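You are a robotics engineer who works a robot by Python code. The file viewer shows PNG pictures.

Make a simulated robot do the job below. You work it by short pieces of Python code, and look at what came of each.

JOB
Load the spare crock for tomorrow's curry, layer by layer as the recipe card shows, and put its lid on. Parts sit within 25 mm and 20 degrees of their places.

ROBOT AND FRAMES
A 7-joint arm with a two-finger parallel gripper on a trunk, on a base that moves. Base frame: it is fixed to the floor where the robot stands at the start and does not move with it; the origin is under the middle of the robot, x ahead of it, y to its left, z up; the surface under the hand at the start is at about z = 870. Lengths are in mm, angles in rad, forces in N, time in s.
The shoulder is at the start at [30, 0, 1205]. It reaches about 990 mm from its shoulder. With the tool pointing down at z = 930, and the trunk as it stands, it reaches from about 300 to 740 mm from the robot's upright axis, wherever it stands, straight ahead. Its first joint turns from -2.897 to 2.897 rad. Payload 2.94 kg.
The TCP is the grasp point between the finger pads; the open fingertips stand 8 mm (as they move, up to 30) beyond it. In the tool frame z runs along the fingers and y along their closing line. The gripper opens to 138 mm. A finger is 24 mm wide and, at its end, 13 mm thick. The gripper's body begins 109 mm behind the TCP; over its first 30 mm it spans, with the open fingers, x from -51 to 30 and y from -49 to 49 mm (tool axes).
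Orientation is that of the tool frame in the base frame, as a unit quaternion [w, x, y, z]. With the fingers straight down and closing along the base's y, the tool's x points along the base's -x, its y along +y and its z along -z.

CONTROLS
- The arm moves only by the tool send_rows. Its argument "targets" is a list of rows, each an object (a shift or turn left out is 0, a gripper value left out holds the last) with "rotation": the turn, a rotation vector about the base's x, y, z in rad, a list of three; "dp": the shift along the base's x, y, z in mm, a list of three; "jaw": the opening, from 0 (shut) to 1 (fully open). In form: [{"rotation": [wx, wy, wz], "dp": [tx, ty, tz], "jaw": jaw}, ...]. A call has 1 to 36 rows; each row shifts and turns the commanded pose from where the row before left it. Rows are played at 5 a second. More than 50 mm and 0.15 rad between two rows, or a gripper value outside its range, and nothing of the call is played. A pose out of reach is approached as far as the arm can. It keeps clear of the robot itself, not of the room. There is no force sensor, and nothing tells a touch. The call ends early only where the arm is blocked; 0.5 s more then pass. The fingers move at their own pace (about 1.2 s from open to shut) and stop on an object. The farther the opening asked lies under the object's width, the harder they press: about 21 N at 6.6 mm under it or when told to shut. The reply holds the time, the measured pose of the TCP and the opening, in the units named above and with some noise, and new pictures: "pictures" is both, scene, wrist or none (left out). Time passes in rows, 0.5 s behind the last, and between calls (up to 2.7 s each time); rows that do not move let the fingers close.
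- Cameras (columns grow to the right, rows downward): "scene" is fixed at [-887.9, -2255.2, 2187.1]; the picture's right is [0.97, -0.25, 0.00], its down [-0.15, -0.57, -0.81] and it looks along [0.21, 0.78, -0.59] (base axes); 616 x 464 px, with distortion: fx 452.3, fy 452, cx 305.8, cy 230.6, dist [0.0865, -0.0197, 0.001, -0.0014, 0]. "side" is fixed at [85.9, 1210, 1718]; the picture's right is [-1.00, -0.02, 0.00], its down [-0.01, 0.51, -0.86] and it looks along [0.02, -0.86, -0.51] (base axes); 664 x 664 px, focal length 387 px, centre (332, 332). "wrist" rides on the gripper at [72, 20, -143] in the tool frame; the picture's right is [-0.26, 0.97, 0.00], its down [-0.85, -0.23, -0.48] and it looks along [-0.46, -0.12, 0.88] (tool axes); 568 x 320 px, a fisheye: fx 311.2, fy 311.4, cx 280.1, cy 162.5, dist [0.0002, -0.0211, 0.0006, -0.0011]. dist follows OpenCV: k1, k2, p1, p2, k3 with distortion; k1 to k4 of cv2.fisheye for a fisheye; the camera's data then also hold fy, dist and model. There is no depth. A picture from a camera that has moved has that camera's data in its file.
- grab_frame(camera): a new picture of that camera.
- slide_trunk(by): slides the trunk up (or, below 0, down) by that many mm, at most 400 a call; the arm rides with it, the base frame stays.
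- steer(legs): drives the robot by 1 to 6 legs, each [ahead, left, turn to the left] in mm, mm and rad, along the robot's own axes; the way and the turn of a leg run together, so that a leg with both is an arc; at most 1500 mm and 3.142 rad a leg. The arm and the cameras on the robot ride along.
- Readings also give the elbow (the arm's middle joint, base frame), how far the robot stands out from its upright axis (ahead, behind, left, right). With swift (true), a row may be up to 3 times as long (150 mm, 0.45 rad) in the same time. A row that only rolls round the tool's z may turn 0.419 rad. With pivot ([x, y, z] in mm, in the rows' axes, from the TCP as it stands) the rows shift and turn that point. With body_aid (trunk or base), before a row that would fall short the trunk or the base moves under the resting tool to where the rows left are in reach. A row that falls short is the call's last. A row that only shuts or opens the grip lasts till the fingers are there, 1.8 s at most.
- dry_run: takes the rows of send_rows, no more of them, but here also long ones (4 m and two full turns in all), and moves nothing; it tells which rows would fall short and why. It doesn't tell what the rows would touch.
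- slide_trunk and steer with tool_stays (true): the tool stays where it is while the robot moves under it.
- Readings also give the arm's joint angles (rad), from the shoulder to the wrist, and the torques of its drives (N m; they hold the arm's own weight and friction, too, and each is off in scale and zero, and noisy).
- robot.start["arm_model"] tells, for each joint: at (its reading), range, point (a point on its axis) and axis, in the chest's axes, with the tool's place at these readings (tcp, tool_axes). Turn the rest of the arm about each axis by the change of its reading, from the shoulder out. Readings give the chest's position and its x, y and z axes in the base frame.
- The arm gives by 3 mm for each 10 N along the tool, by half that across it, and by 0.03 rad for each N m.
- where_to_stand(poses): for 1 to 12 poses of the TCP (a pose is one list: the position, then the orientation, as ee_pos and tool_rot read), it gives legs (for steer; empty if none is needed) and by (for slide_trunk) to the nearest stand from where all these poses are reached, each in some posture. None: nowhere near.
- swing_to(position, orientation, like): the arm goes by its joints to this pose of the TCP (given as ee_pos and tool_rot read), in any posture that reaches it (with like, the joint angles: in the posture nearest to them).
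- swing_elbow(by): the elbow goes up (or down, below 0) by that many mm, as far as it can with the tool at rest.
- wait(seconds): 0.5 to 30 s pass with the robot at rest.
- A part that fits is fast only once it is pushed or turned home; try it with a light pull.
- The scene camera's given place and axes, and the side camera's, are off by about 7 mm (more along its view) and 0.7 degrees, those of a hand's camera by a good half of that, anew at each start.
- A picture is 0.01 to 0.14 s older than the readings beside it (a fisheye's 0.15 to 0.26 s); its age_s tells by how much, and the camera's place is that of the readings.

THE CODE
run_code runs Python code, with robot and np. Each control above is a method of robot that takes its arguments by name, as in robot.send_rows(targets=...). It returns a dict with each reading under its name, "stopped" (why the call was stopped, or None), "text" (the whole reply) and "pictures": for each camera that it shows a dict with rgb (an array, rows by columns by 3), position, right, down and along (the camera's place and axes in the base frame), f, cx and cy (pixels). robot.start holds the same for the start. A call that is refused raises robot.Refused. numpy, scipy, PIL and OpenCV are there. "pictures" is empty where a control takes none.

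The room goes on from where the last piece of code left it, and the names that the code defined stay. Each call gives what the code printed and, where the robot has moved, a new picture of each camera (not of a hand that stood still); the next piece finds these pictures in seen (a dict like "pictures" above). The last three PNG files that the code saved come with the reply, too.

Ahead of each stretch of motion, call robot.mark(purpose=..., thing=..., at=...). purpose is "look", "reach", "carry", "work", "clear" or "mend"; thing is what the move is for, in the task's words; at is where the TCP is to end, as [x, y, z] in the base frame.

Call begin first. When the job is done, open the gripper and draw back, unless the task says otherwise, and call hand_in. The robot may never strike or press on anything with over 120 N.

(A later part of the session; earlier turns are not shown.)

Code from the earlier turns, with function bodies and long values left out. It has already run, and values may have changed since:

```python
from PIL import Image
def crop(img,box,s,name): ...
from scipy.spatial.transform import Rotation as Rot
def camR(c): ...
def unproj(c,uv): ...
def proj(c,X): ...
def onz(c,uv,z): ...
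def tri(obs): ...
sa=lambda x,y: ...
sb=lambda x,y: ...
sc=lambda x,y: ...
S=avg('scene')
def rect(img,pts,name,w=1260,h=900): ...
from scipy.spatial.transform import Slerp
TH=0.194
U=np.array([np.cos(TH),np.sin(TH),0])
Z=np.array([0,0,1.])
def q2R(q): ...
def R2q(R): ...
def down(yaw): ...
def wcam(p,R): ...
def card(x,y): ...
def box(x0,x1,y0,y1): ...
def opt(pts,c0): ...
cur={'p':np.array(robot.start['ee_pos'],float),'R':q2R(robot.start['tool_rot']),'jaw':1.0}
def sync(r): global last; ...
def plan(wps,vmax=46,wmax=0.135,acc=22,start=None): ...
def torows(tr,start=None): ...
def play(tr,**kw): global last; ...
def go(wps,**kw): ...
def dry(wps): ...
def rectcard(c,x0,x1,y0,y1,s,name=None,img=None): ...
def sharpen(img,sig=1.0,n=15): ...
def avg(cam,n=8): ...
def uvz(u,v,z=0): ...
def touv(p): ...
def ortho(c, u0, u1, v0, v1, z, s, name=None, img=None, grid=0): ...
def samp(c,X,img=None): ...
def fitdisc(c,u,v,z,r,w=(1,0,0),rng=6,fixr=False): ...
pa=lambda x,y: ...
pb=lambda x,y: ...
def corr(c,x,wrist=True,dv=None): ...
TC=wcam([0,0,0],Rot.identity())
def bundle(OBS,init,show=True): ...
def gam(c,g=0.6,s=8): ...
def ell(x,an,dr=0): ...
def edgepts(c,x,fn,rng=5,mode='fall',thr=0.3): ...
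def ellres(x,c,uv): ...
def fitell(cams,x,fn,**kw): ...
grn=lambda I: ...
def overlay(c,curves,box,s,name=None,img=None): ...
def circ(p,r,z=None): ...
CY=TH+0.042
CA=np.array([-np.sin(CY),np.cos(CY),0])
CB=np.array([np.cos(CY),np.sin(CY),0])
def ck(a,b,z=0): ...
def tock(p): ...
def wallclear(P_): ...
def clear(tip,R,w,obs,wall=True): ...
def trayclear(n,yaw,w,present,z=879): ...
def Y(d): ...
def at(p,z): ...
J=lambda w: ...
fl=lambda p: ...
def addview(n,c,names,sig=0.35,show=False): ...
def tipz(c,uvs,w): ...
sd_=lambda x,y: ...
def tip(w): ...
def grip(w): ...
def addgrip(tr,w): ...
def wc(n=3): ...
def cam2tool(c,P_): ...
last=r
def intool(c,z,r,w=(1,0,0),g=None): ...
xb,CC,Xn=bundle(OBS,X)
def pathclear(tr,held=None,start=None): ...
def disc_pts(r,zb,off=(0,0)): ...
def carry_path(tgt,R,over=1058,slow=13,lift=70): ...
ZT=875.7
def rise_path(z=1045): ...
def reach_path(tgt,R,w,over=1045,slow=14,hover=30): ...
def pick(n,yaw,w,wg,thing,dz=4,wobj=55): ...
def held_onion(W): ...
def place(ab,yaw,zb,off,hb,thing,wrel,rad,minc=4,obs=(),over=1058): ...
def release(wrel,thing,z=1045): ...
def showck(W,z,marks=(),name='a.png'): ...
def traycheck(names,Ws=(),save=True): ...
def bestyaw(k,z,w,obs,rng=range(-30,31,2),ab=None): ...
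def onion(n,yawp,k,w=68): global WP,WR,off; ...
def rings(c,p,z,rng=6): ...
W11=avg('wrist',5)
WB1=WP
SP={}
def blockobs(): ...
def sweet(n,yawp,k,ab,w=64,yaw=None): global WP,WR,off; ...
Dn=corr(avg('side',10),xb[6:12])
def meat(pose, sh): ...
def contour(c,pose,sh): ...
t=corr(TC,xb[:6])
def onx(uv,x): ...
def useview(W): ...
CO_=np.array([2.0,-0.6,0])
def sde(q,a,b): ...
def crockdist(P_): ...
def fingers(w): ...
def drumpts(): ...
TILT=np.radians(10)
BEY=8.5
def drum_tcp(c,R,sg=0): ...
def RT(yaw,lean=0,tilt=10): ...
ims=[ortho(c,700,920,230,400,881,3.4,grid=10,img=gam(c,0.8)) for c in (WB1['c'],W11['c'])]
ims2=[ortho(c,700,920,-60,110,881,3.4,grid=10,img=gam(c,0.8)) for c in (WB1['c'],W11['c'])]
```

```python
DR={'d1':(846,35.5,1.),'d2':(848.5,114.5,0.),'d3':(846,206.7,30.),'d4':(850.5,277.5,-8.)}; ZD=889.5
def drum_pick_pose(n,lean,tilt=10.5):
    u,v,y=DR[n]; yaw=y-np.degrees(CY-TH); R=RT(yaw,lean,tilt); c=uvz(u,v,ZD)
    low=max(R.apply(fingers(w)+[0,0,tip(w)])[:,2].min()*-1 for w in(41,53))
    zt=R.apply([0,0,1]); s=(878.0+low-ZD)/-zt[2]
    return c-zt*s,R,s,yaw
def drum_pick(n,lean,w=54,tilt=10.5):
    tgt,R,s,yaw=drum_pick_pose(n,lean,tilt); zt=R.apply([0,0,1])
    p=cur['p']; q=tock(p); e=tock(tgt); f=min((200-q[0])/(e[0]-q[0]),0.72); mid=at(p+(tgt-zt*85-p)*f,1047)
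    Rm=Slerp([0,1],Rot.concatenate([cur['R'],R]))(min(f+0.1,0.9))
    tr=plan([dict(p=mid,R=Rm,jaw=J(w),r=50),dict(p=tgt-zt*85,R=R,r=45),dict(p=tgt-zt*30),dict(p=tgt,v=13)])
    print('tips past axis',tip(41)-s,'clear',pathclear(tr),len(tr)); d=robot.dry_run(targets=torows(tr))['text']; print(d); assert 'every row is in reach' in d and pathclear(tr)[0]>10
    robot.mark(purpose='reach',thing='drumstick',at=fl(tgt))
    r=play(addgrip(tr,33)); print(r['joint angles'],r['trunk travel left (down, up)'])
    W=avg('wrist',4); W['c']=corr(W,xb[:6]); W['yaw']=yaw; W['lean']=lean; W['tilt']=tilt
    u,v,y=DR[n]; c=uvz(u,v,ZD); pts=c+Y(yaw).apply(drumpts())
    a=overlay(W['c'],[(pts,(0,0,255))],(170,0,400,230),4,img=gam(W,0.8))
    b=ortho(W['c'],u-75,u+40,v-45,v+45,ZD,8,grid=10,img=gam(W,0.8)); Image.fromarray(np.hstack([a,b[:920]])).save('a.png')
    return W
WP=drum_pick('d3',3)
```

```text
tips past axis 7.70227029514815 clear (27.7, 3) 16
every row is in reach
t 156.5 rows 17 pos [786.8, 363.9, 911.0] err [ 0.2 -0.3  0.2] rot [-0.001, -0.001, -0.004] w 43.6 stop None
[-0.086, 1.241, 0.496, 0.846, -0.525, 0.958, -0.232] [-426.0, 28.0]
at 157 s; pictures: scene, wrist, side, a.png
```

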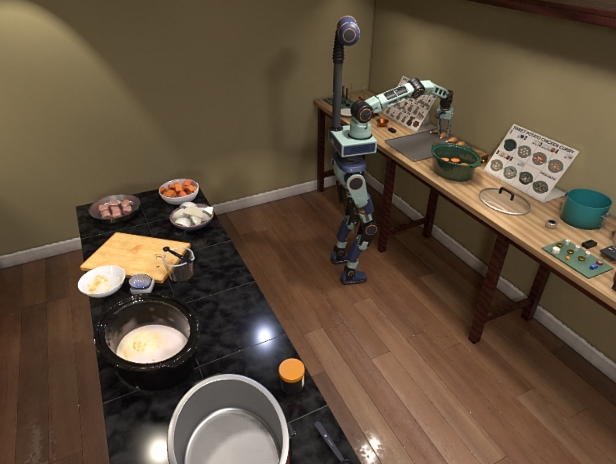

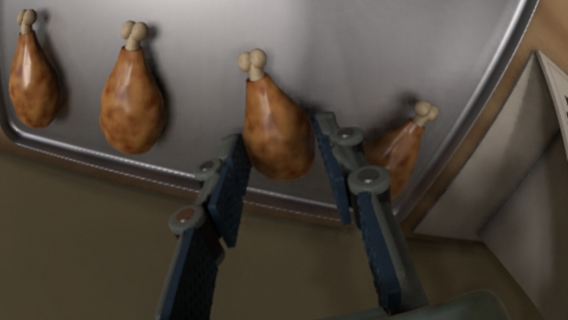

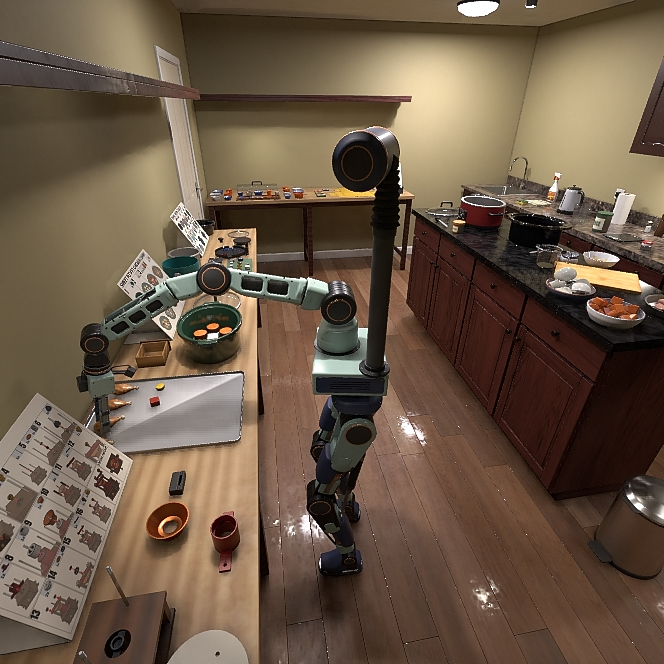

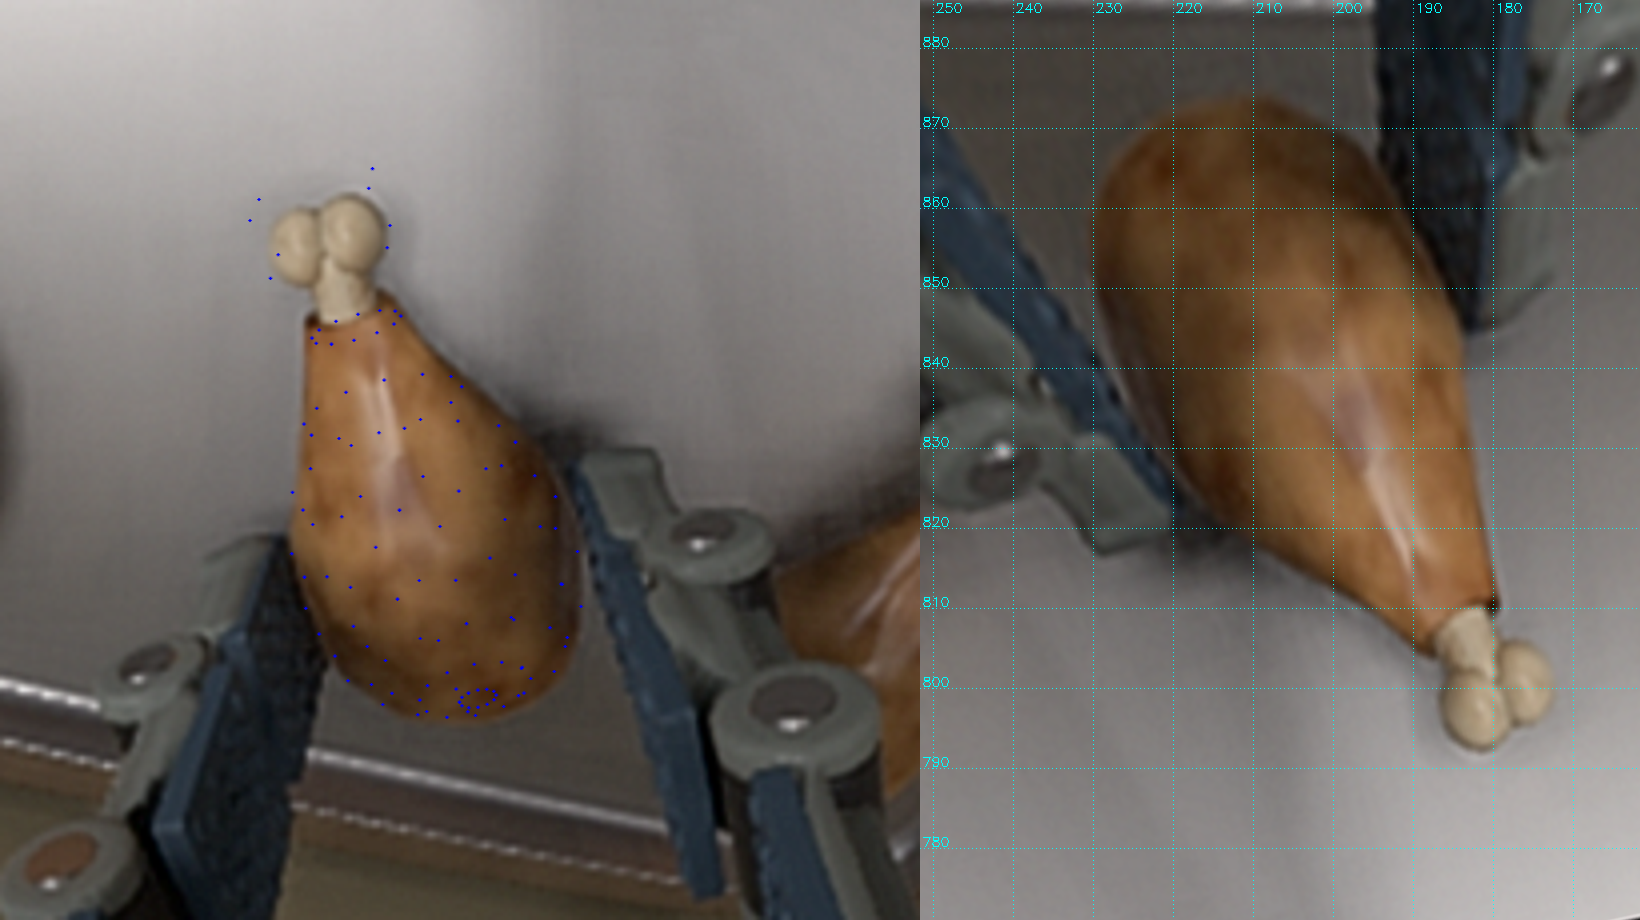

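```python
def drum_place(n,k,W,bb=46,rot=5,lean=7,tilt=8,wrel=49,dc=(0,0,0),go_=True):
    sa_=1 if k[1]=='L' else -1; sb_=1 if k[0]=='F' else -1
    u,v,y=DR[n]; c0=uvz(u,v,ZD)+np.array(dc); held=cur['R'].inv().apply(c0+Y(W['yaw']).apply(drumpts())-cur['p']); ct=cur['R'].inv().apply(c0-cur['p'])
    yaw=-90*sa_+rot*sa_*sb_; R=RT(yaw,lean*np.sign(W['lean']),tilt); assert R.apply([0,0,1])@CB*sb_>0
    c=ck(tock(SP[k])[0]-3*sa_,sb_*bb-0.6,917+ZD-ZT+1.0); tgt=c-R.apply(ct)
    p=cur['p']; q=tock(p); e=tock(tgt); f=(q[0]-215)/(q[0]-e[0]); top=at(tgt-CB*sb_*9-CA*sa_*6,1056); mid=at(p+(top-p)*f,1060)
    Rm=Slerp([0,1],Rot.concatenate([cur['R'],R]))(min(f+0.15,0.8))
    tr=plan([dict(p=p+Z*65-U*8,r=40),dict(p=mid,R=Rm,r=60),dict(p=top,R=R,r=45),dict(p=tgt+Z*24-CB*sb_*1.5,v=35,r=10),dict(p=tgt,v=11)])
    fc=crockdist(tgt+R.apply(fingers(wrel)+[0,0,tip(wrel)])).min()
    pc=pathclear([(a,b,J(last['grip_width']-6)) for a,b,_ in tr],held); print('path',pc,len(tr),'early',pathclear(tr[:-7],held),'open fingers',round(fc,1),'c',tock(c))
    d=robot.dry_run(targets=torows(tr))['text']; print(d)
    if not go_: return
    assert 'every row is in reach' in d and pc[0]>3
    robot.mark(purpose='carry',thing='drumstick',at=fl(tgt))
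    r=play(tr); print('reading in crock axes, error',tock(r['ee_pos'])-tock(tgt))
    W2_=avg('wrist',3); W2_['c']=corr(W2_,xb[:6]); W2_['ctr']=c
    t=corr(TC,xb[:6]); Image.fromarray(np.hstack([overlay(t,[(held,(0,0,255))],(150,0,420,260),3,img=gam(w,0.7)) for w in (W,W2_)])).save('a.png')
    return W2_
WD=drum_place('d3','FR',WP)
```

```text
path (7.1, 18) 19 early (33.2, 11) open fingers 4.6 c [-35.   45.4 931.8]
every row is in reach
t 160.6 rows 19 pos [641.5, -132.3, 956.5] err [-0.7  0.5  3.4] rot [0.004, -0.0, -0.002] w 43.3 stop None
reading in crock axes, error [ 0.7 -0.6  3.4]
at 161 s; pictures: scene, wrist, side, a.png
```

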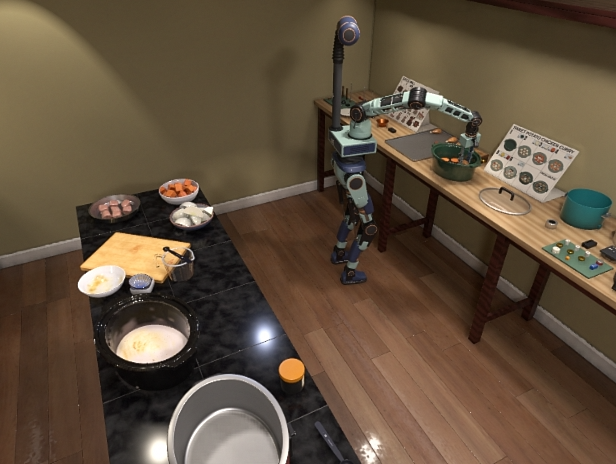

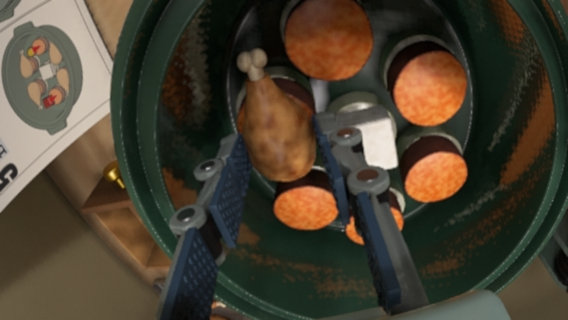

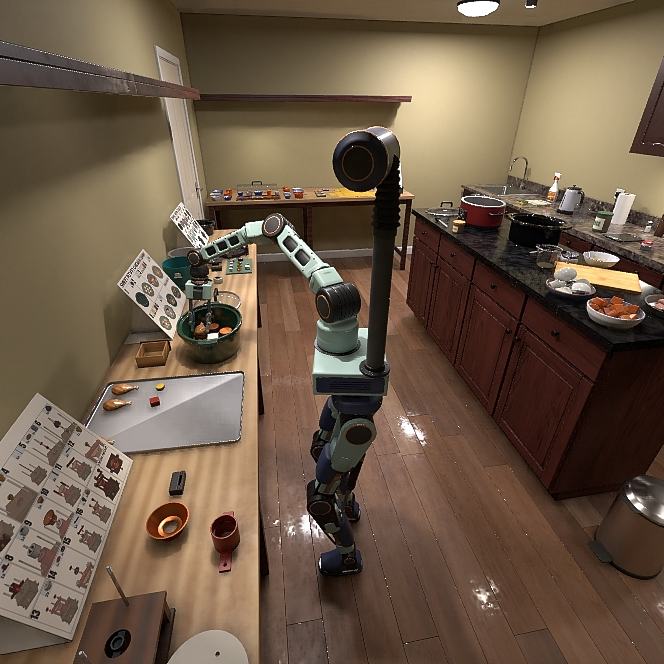

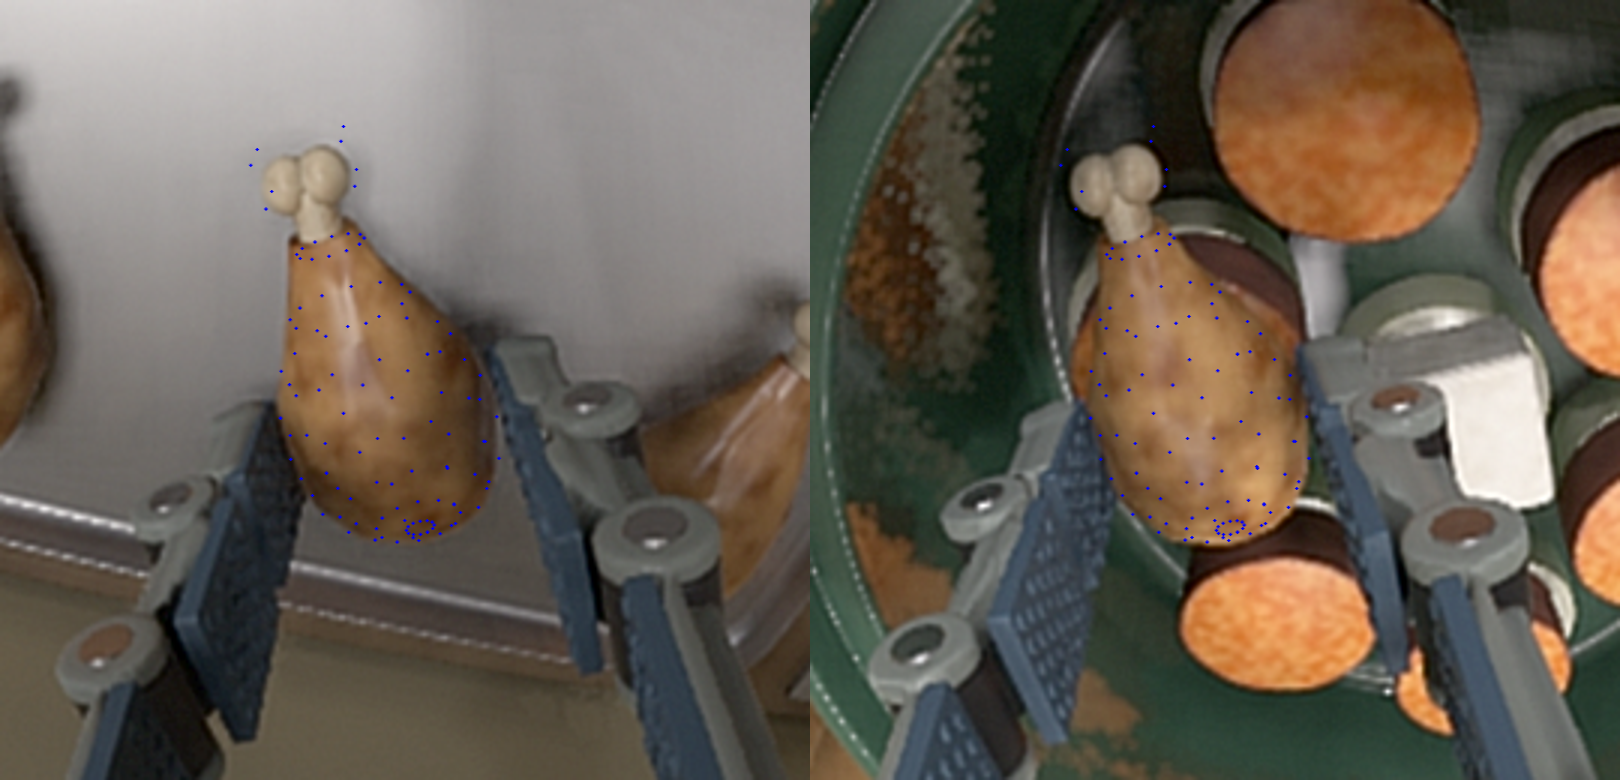

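```python
c=WD['c']; print(last['joint torques'],last['joint angles'])
for z in(914,917,920):
    o=[]
    for j in('R','NR','NL','FL'):
        q=touv(SP[j]); f=fitdisc(c,q[0],q[1],z,24.8,w=(1,0,-1),rng=6); o.append(np.r_[tock(uvz(f[0],f[1],z))[:2]-tock(SP[j])[:2],f[2],f[3]])
    print(z,*o)
print(c['position']-(np.array(last['ee_pos'])+q2R(last['tool_rot']).apply(t['position'])))
Dn=corr(avg('side',8),xb[6:12]); overlay(Dn,[],(170,270,250,370),11,'a.png',img=gam(Dn,0.7,0));
```

```text
[-0.21, -18.31, 4.8, -3.53, 0.13, -0.75, -0.02] [0.97, 1.098, 0.791, 1.204, -0.578, 1.072, -1.965]
914 [ 3.6 -0.1 24.8 58. ] [ 3.7 -1.2 25.2 63. ] [ 4.2 -1.2 25.4 63. ] [ 5.1  0.3 25.4 60. ]
917 [ 2.7 -0.2 24.4 58. ] [ 2.  -0.3 24.8 64. ] [ 1.2 -0.4 25.  64. ] [ 2.  -0.7 24.9 60. ]
920 [ 1.9 -0.3 23.9 56. ] [ 0.4  0.6 24.3 65. ] [-1.8  0.5 24.6 65. ] [-1.  -1.6 24.5 60. ]
[-0.8  0.9  1.1]
at 161 s; pictures: a.png
```

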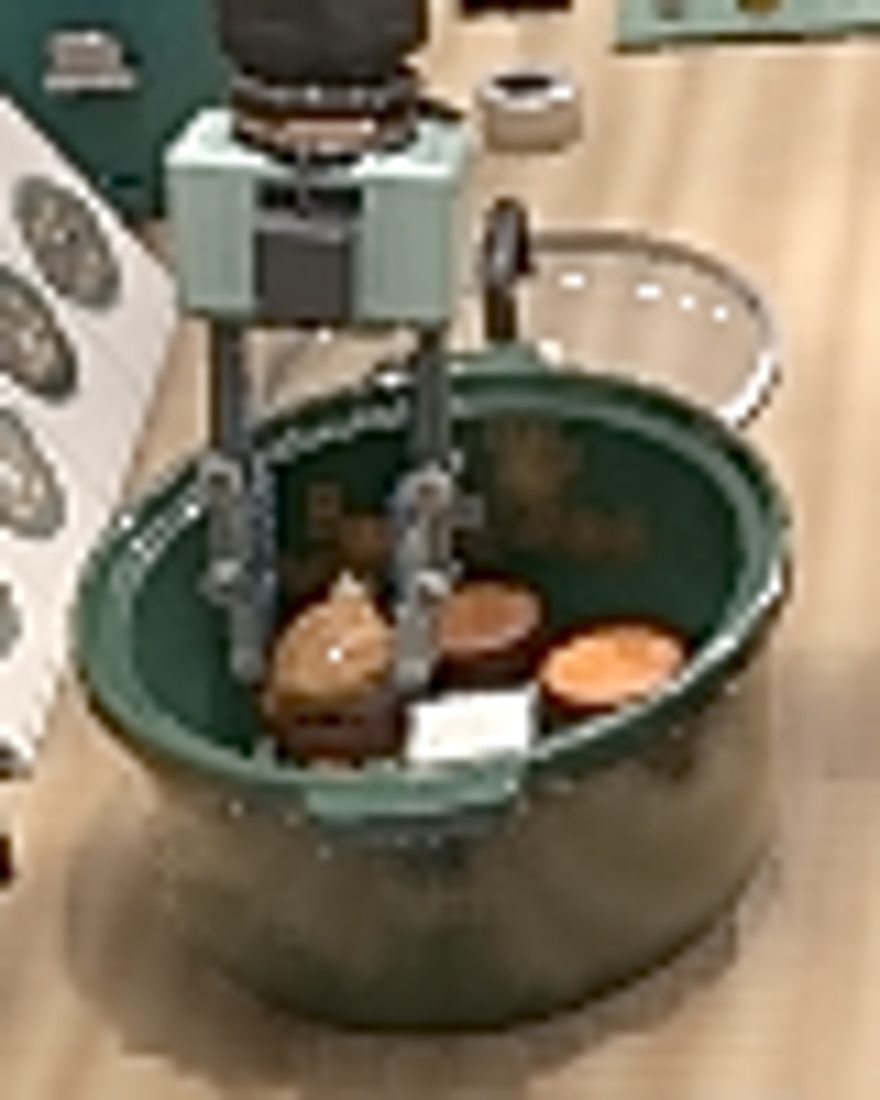

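```python
def drum_release(wrel=49.5,z=1047):
    g=grip(wrel); st=dict(p=cur['p'],R=cur['R'],jaw=J(wrel)); p=cur['p']; zt=cur['R'].apply([0,0,1]); e=tock(p)
    tr=g+g+plan([dict(p=p-zt*10,v=8,r=0),dict(p=p-zt*40,r=20),dict(p=at(p-CB*np.sign(e[1])*14,z))],start=st)
    robot.mark(purpose='clear',thing='drumstick',at=fl(tr[-1][0]))
    r=play(tr); W=avg('wrist',4); W['c']=corr(W,xb[:6]); return W
def drum_model(a,b,deg,z=930.5):
    return ck(a,b,z)+Y(deg).apply(drumpts())
CARD={'FR':(2-33,55.4,90),'NR':(2-33,-56.6,90),'FL':(2+33,55.4,-90),'NL':(2+33,-56.6,-90)}
WR=drum_release()
showck(WR,930.5,[(drum_model(*tock(WD['ctr'])[:2],85),(0,0,255))]+[(circ(SP[j],25),(0,255,0)) for j in SP])
Dn=corr(avg('side',8),xb[6:12]); overlay(Dn,[],(170,290,250,370),11,'b.png',img=gam(Dn,0.7,0));
```

```text
t 162.9 rows 7 pos [628.1, -135.6, 1049.0] err [-0.5  0.5  2. ] rot [-0.0, -0.002, -0.004] w 49.4 stop None
at 163 s; pictures: scene, wrist, side, a.png, b.png
```

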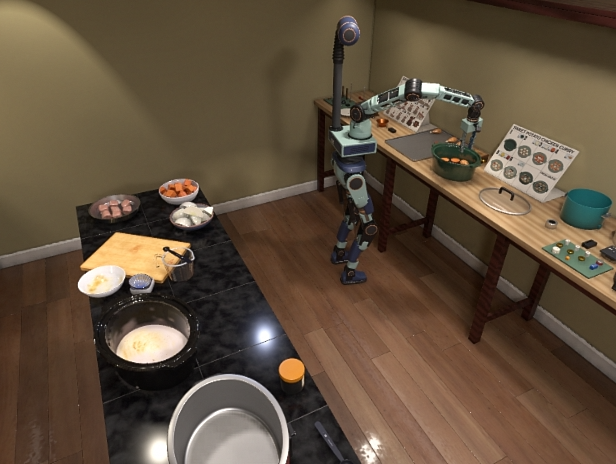

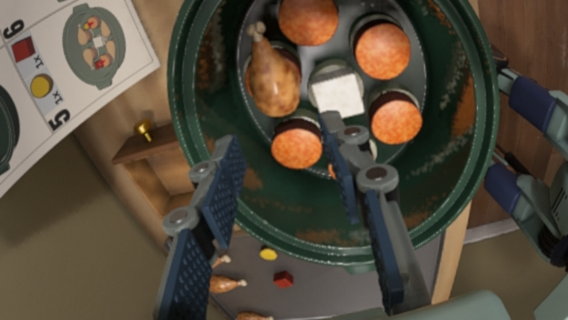

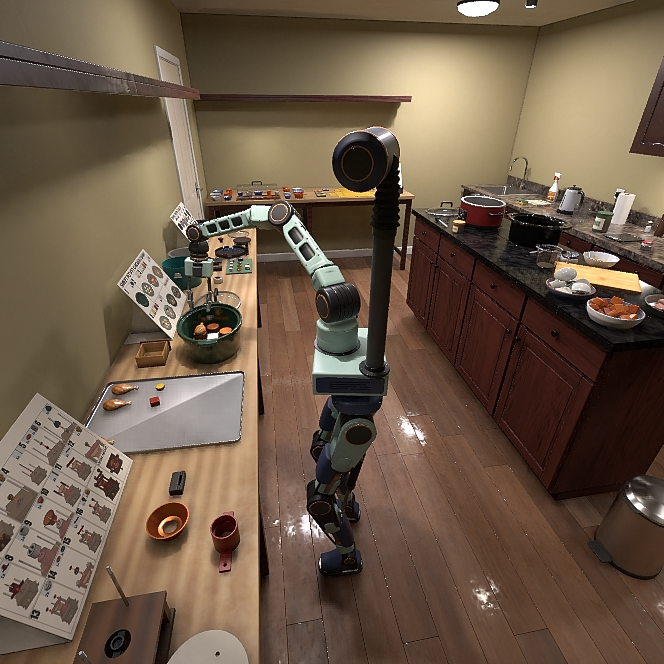

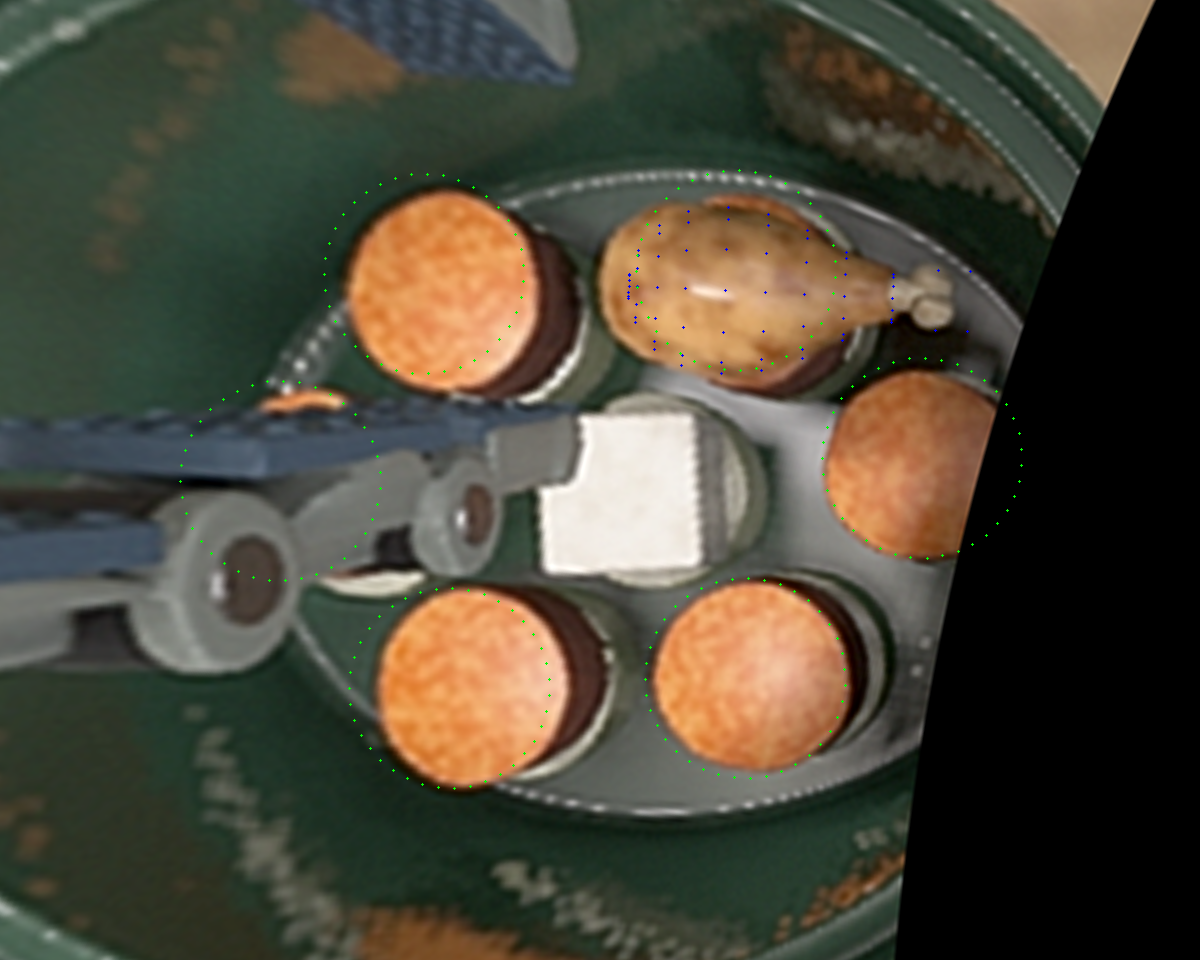

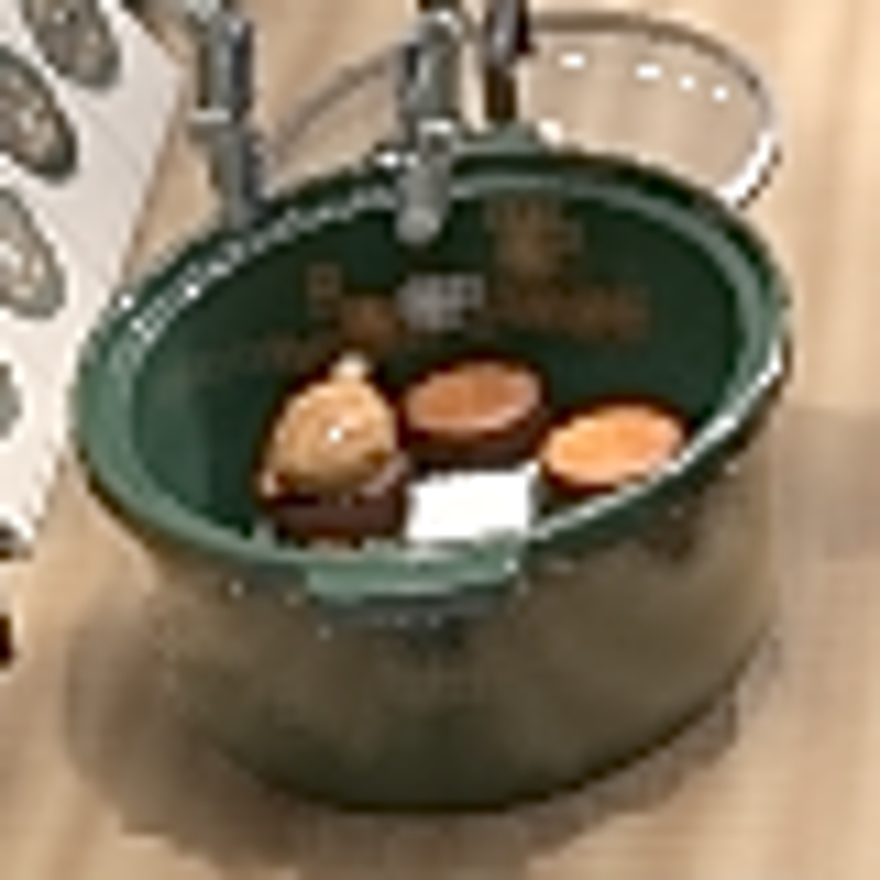

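```python
WRd1=WR
c=WP['c']
ims=[ortho(c,780,890,0,150,ZD,6,grid=10,img=gam(WP,0.7))]
Image.fromarray(ims[0]).save('c.png')
WP=drum_pick('d2',-3)
```

```text
tips past axis 7.70227029514815 clear (25.5, 5) 18
every row is in reach
t 167.4 rows 19 pos [808.1, 276.6, 910.2] err [ 1.3  2.5 -0.6] rot [0.0, -0.003, 0.004] w 43.4 stop None
[0.005, 1.239, 0.389, 0.812, -0.367, 0.96, 0.086] [-426.0, 28.0]
at 167 s; pictures: scene, wrist, side, c.png, a.png
```

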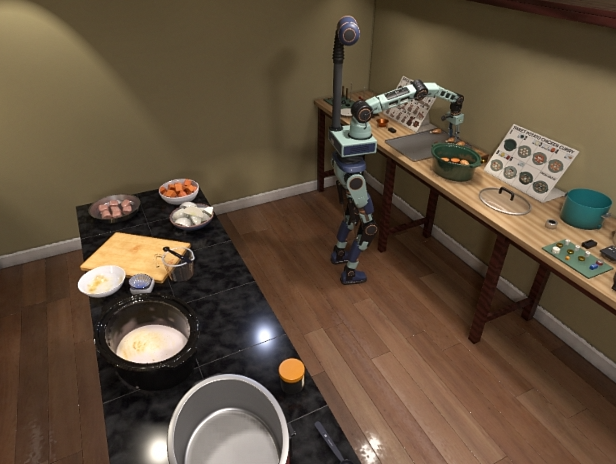

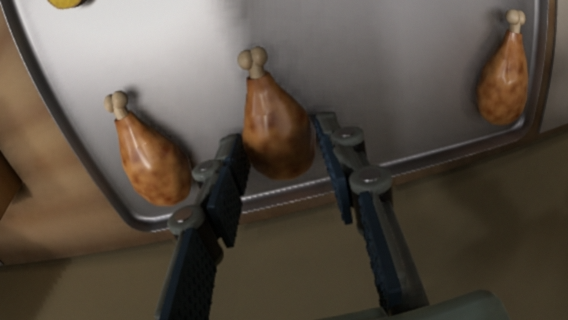

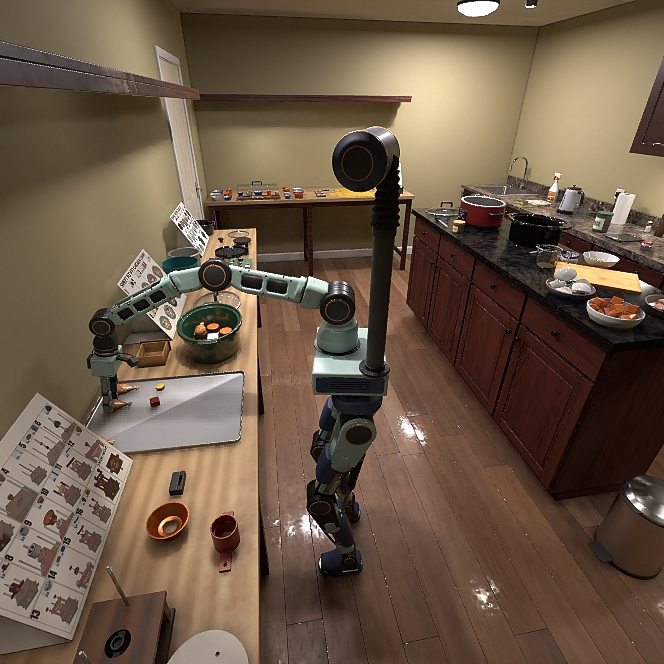

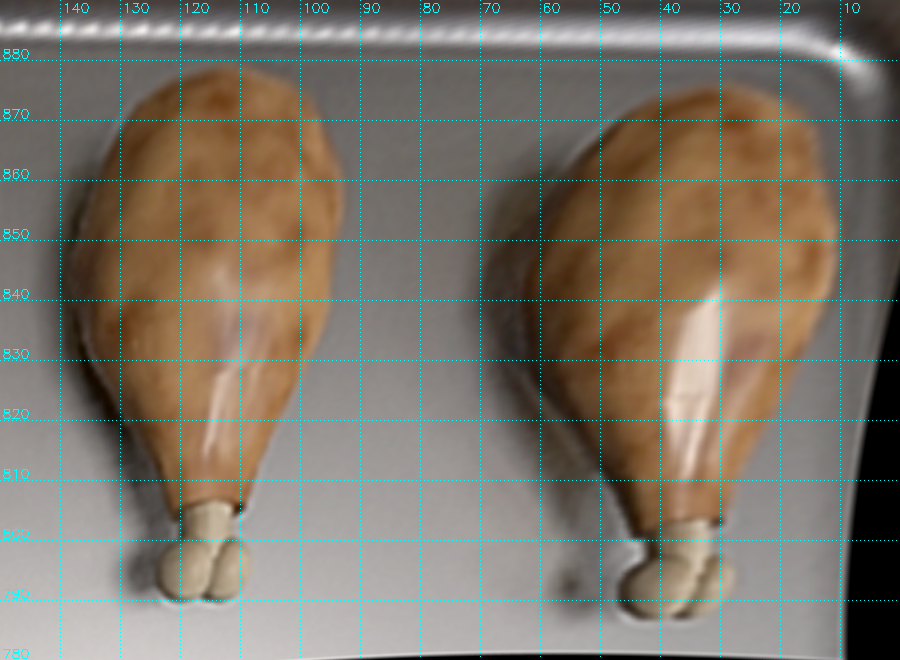

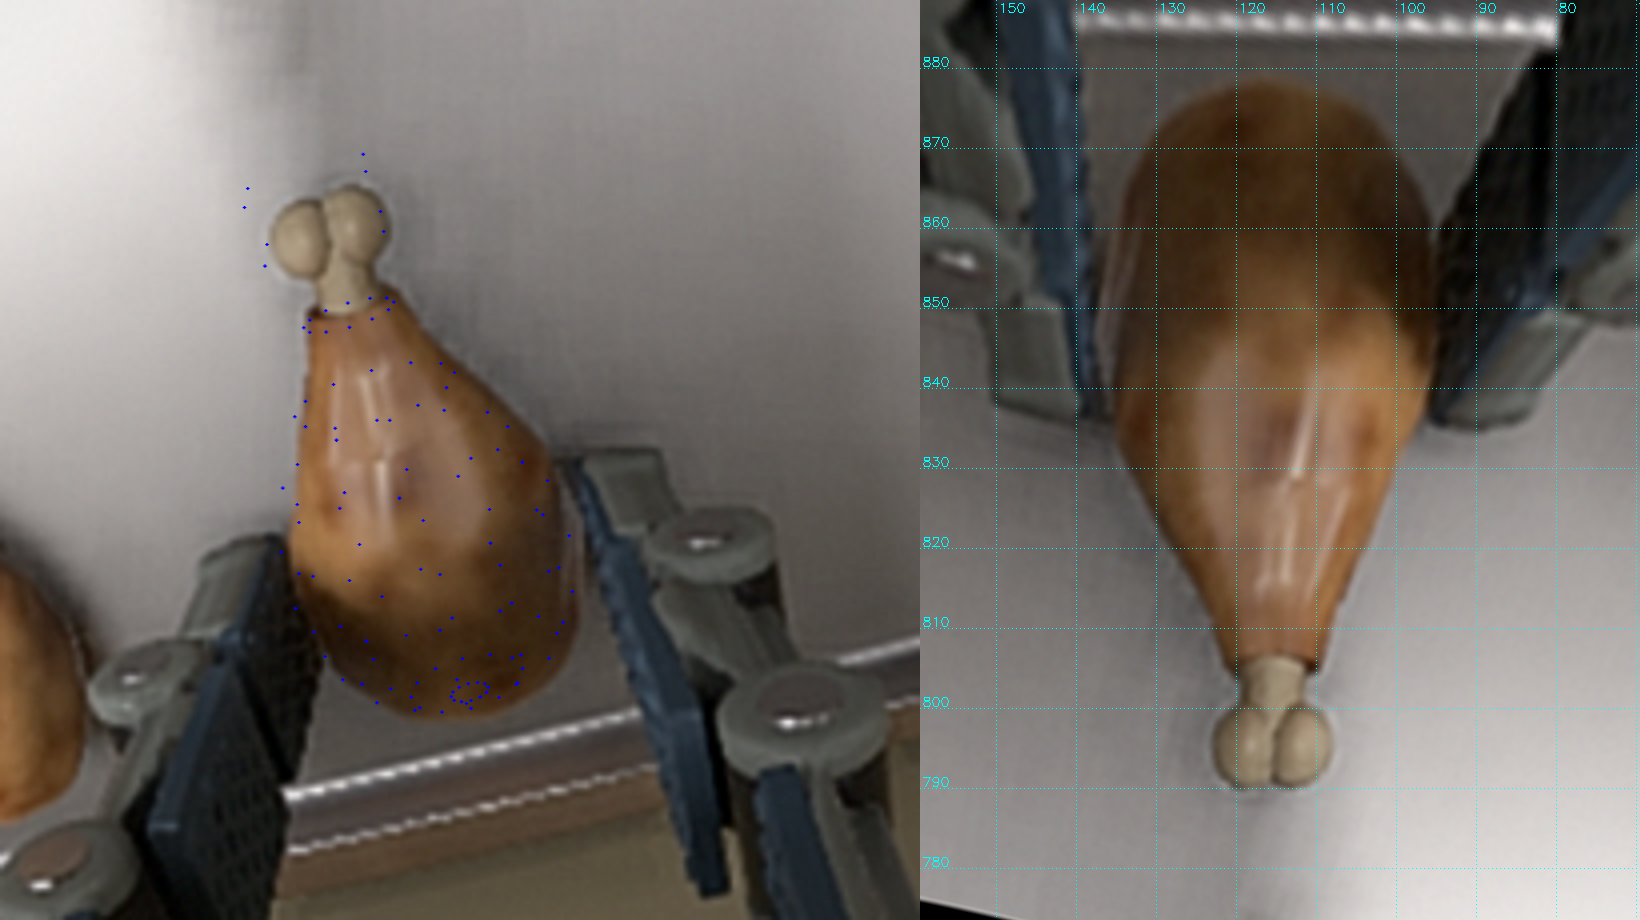

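```python
SPs=dict(SP); SP['NR']=SP['NR']-CA*1.5
WPd2=WP
WD=drum_place('d2','NR',WP,dc=(0,0,1.0))
SP.update(SPs); print(last['joint torques'])
```

```text
path (7.2, 20) 21 early (34.5, 11) open fingers 4.6 c [-34.5 -46.6 931.8]
every row is in reach
t 171.9 rows 21 pos [558.5, -151.5, 957.5] err [0.3 1.1 5.4] rot [0.001, -0.001, -0.003] w 43.4 stop None
reading in crock axes, error [1.  0.5 5.4]
[0.6, -16.92, 3.2, -3.59, -0.29, -0.17, 0.01]
at 172 s; pictures: scene, wrist, side, a.png
```

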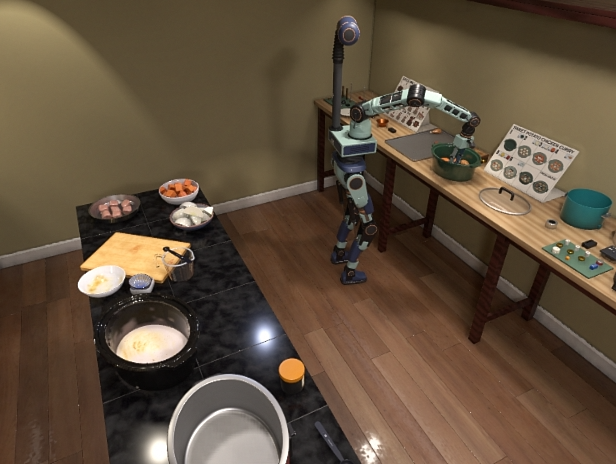

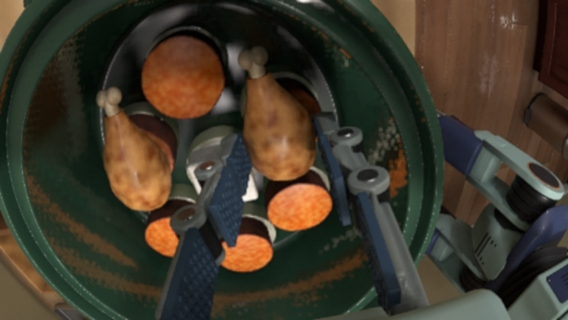

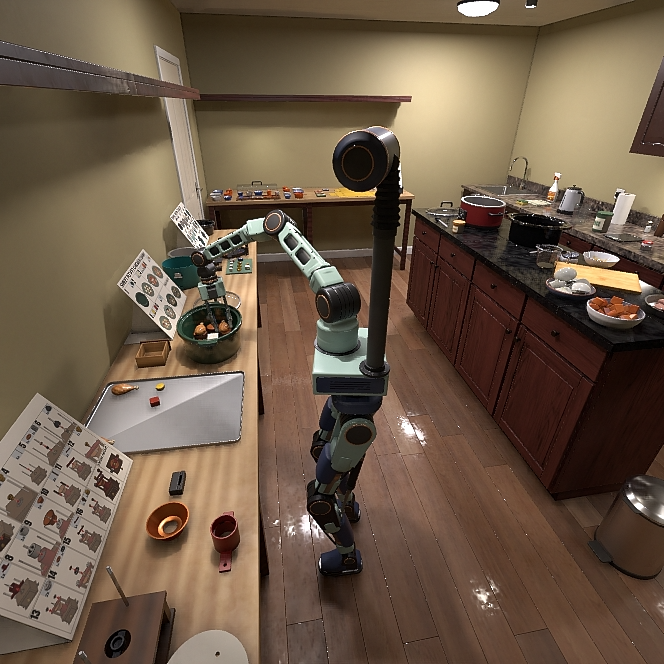

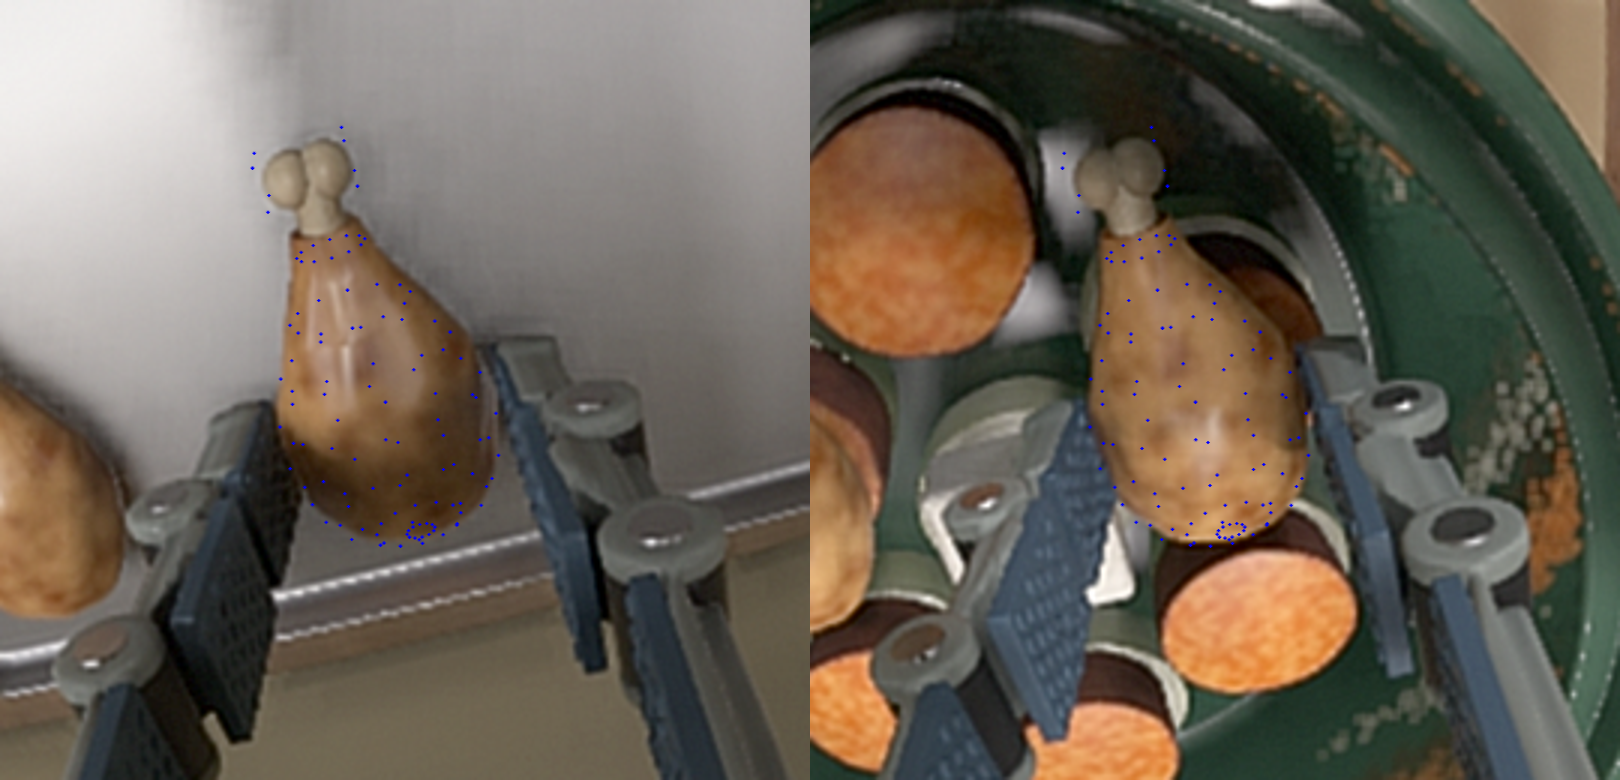

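```python
Wn=avg('wrist',4); c=corr(Wn,xb[:6]); print(c['position']-WD['c']['position'],Wn['age_s'],np.abs(Wn['rgb'].astype(int)-WD['rgb']).mean())
def stackfit(c,names,zs=(913,917,921)):
    for z in zs:
        o=[]
        for j in names:
            q=touv(SP[j]); f=fitdisc(c,q[0],q[1],z,24.8,w=(1,0,-1),rng=6); o.append(np.r_[tock(uvz(f[0],f[1],z))[:2]-tock(SP[j])[:2],f[2],f[3]])
        print(z,*o)
stackfit(c,('R','NL','L'))
print('camera vs commanded',c['position']-(cur['p']+cur['R'].apply(t['position'])))
print(last['text'])
Dn=corr(avg('side',8),xb[6:12])
overlay(Dn,[(cur['p']+cur['R'].apply(np.array([[sx*12,sy*(21.7+d),tip(43)] for sx in(-1,1) for sy in(-1,1) for d in(0,13)]+[[x,y,-109] for x in(-30,30) for y in(-49,49)])),(255,0,0))],(175,270,250,360),13,'a.png',img=gam(Dn,0.7,0));
```

```text
[0. 0. 0.] 0.196 0.483540566314554
913 [ 3.9 -1.9 25.1 62. ] [ 5.3 -3.  25.5 68. ] [ 5.6 -0.9 25.9 47. ]
917 [ 2.7 -2.8 24.6 62. ] [ 1.3 -2.7 24.9 69. ] [ 0.6 -1.8 25.4 46. ]
921 [ 1.5 -3.7 23.9 60. ] [-2.7 -2.5 24.4 69. ] [-4.2 -2.8 24.8 46. ]
camera vs commanded [-2.1  0.8  4.8]
clock: 171.9
ee_pos: [558.5, -151.5, 957.5]
tool_rot: [0.008, 0.805, -0.586, -0.092]
grip_width: 43.4
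joint angles: [0.979, 1.056, 0.738, 1.258, -0.653, 1.267, -2.087]
joint torques: [0.6, -16.92, 3.2, -3.59, -0.29, -0.17, 0.01]
elbow: [288.9, -97.6, 1361.3]
joints allow a turn about the tool's z of: [5.934, -1.047]
trunk travel left (down, up): [-426.0, 28.0]
robot x, y, heading: [59.6, 161.5, -0.0]
stands out: [590.0, 283.0, 283.0, 422.0]
chest position: [59.3, 160.4, 1206.7]
chest axes: [[1.0, -0.004, 0.0008], [0.004, 1.0, -0.0005], [-0.0008, 0.0005, 1.0]]
at 172 s; pictures: a.png
```

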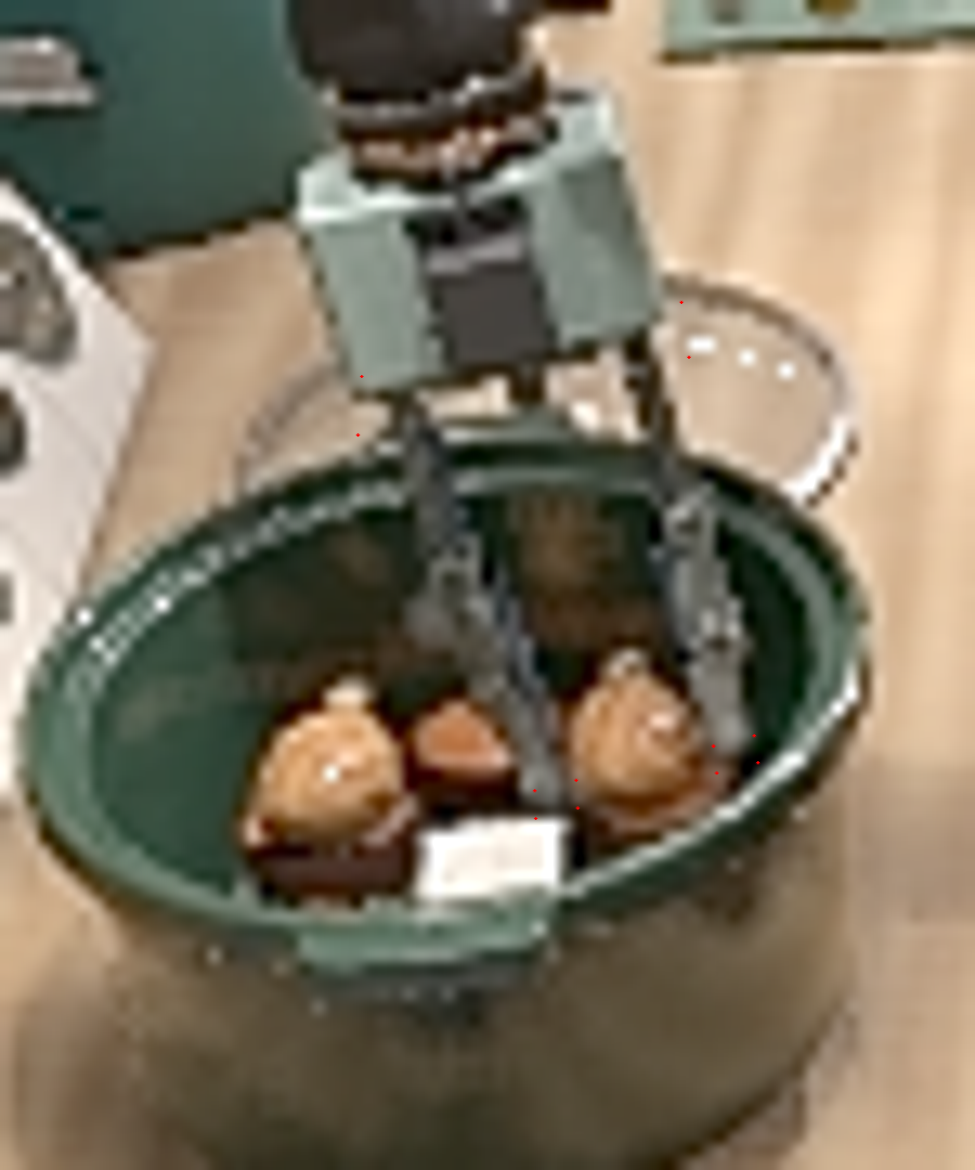

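```python
robot.mark(purpose='carry',thing='drumstick',at=fl(cur['p']-Z*2))
r=play([(cur['p']-Z*2,cur['R'],cur['jaw'])]); print(r['joint torques'],r['chest position'])
WD2=avg('wrist',3); WD2['c']=corr(WD2,xb[:6])
Image.fromarray(np.hstack([overlay(t,[],(150,0,420,260),3,img=gam(w,0.7)) for w in (WD,WD2)])).save('c.png')
WR=drum_release(); WRd2=WR
showck(WR,930.5,[(drum_model(*tock(WD['ctr'])[:2],95),(0,0,255))]+[(circ(SP[j],25),(0,255,0)) for j in SP])
Dn=corr(avg('side',8),xb[6:12]); overlay(Dn,[],(170,290,250,370),11,'b.png',img=gam(Dn,0.7,0));
```

```text
t 172.4 rows 1 pos [557.5, -152.0, 953.6] err [-0.7  0.6  3.5] rot [-0.001, 0.003, -0.001] w 43.4 stop None
[-0.09, -15.96, 3.25, -3.34, -0.18, -0.45, -0.01] [59.2, 160.3, 1206.6]
t 175.0 rows 7 pos [572.2, -147.9, 1044.8] err [ 0.4  1.4 -2.2] rot [-0.002, 0.001, -0.002] w 49.0 stop None
at 175 s; pictures: scene, wrist, side, c.png, a.png, b.png
```

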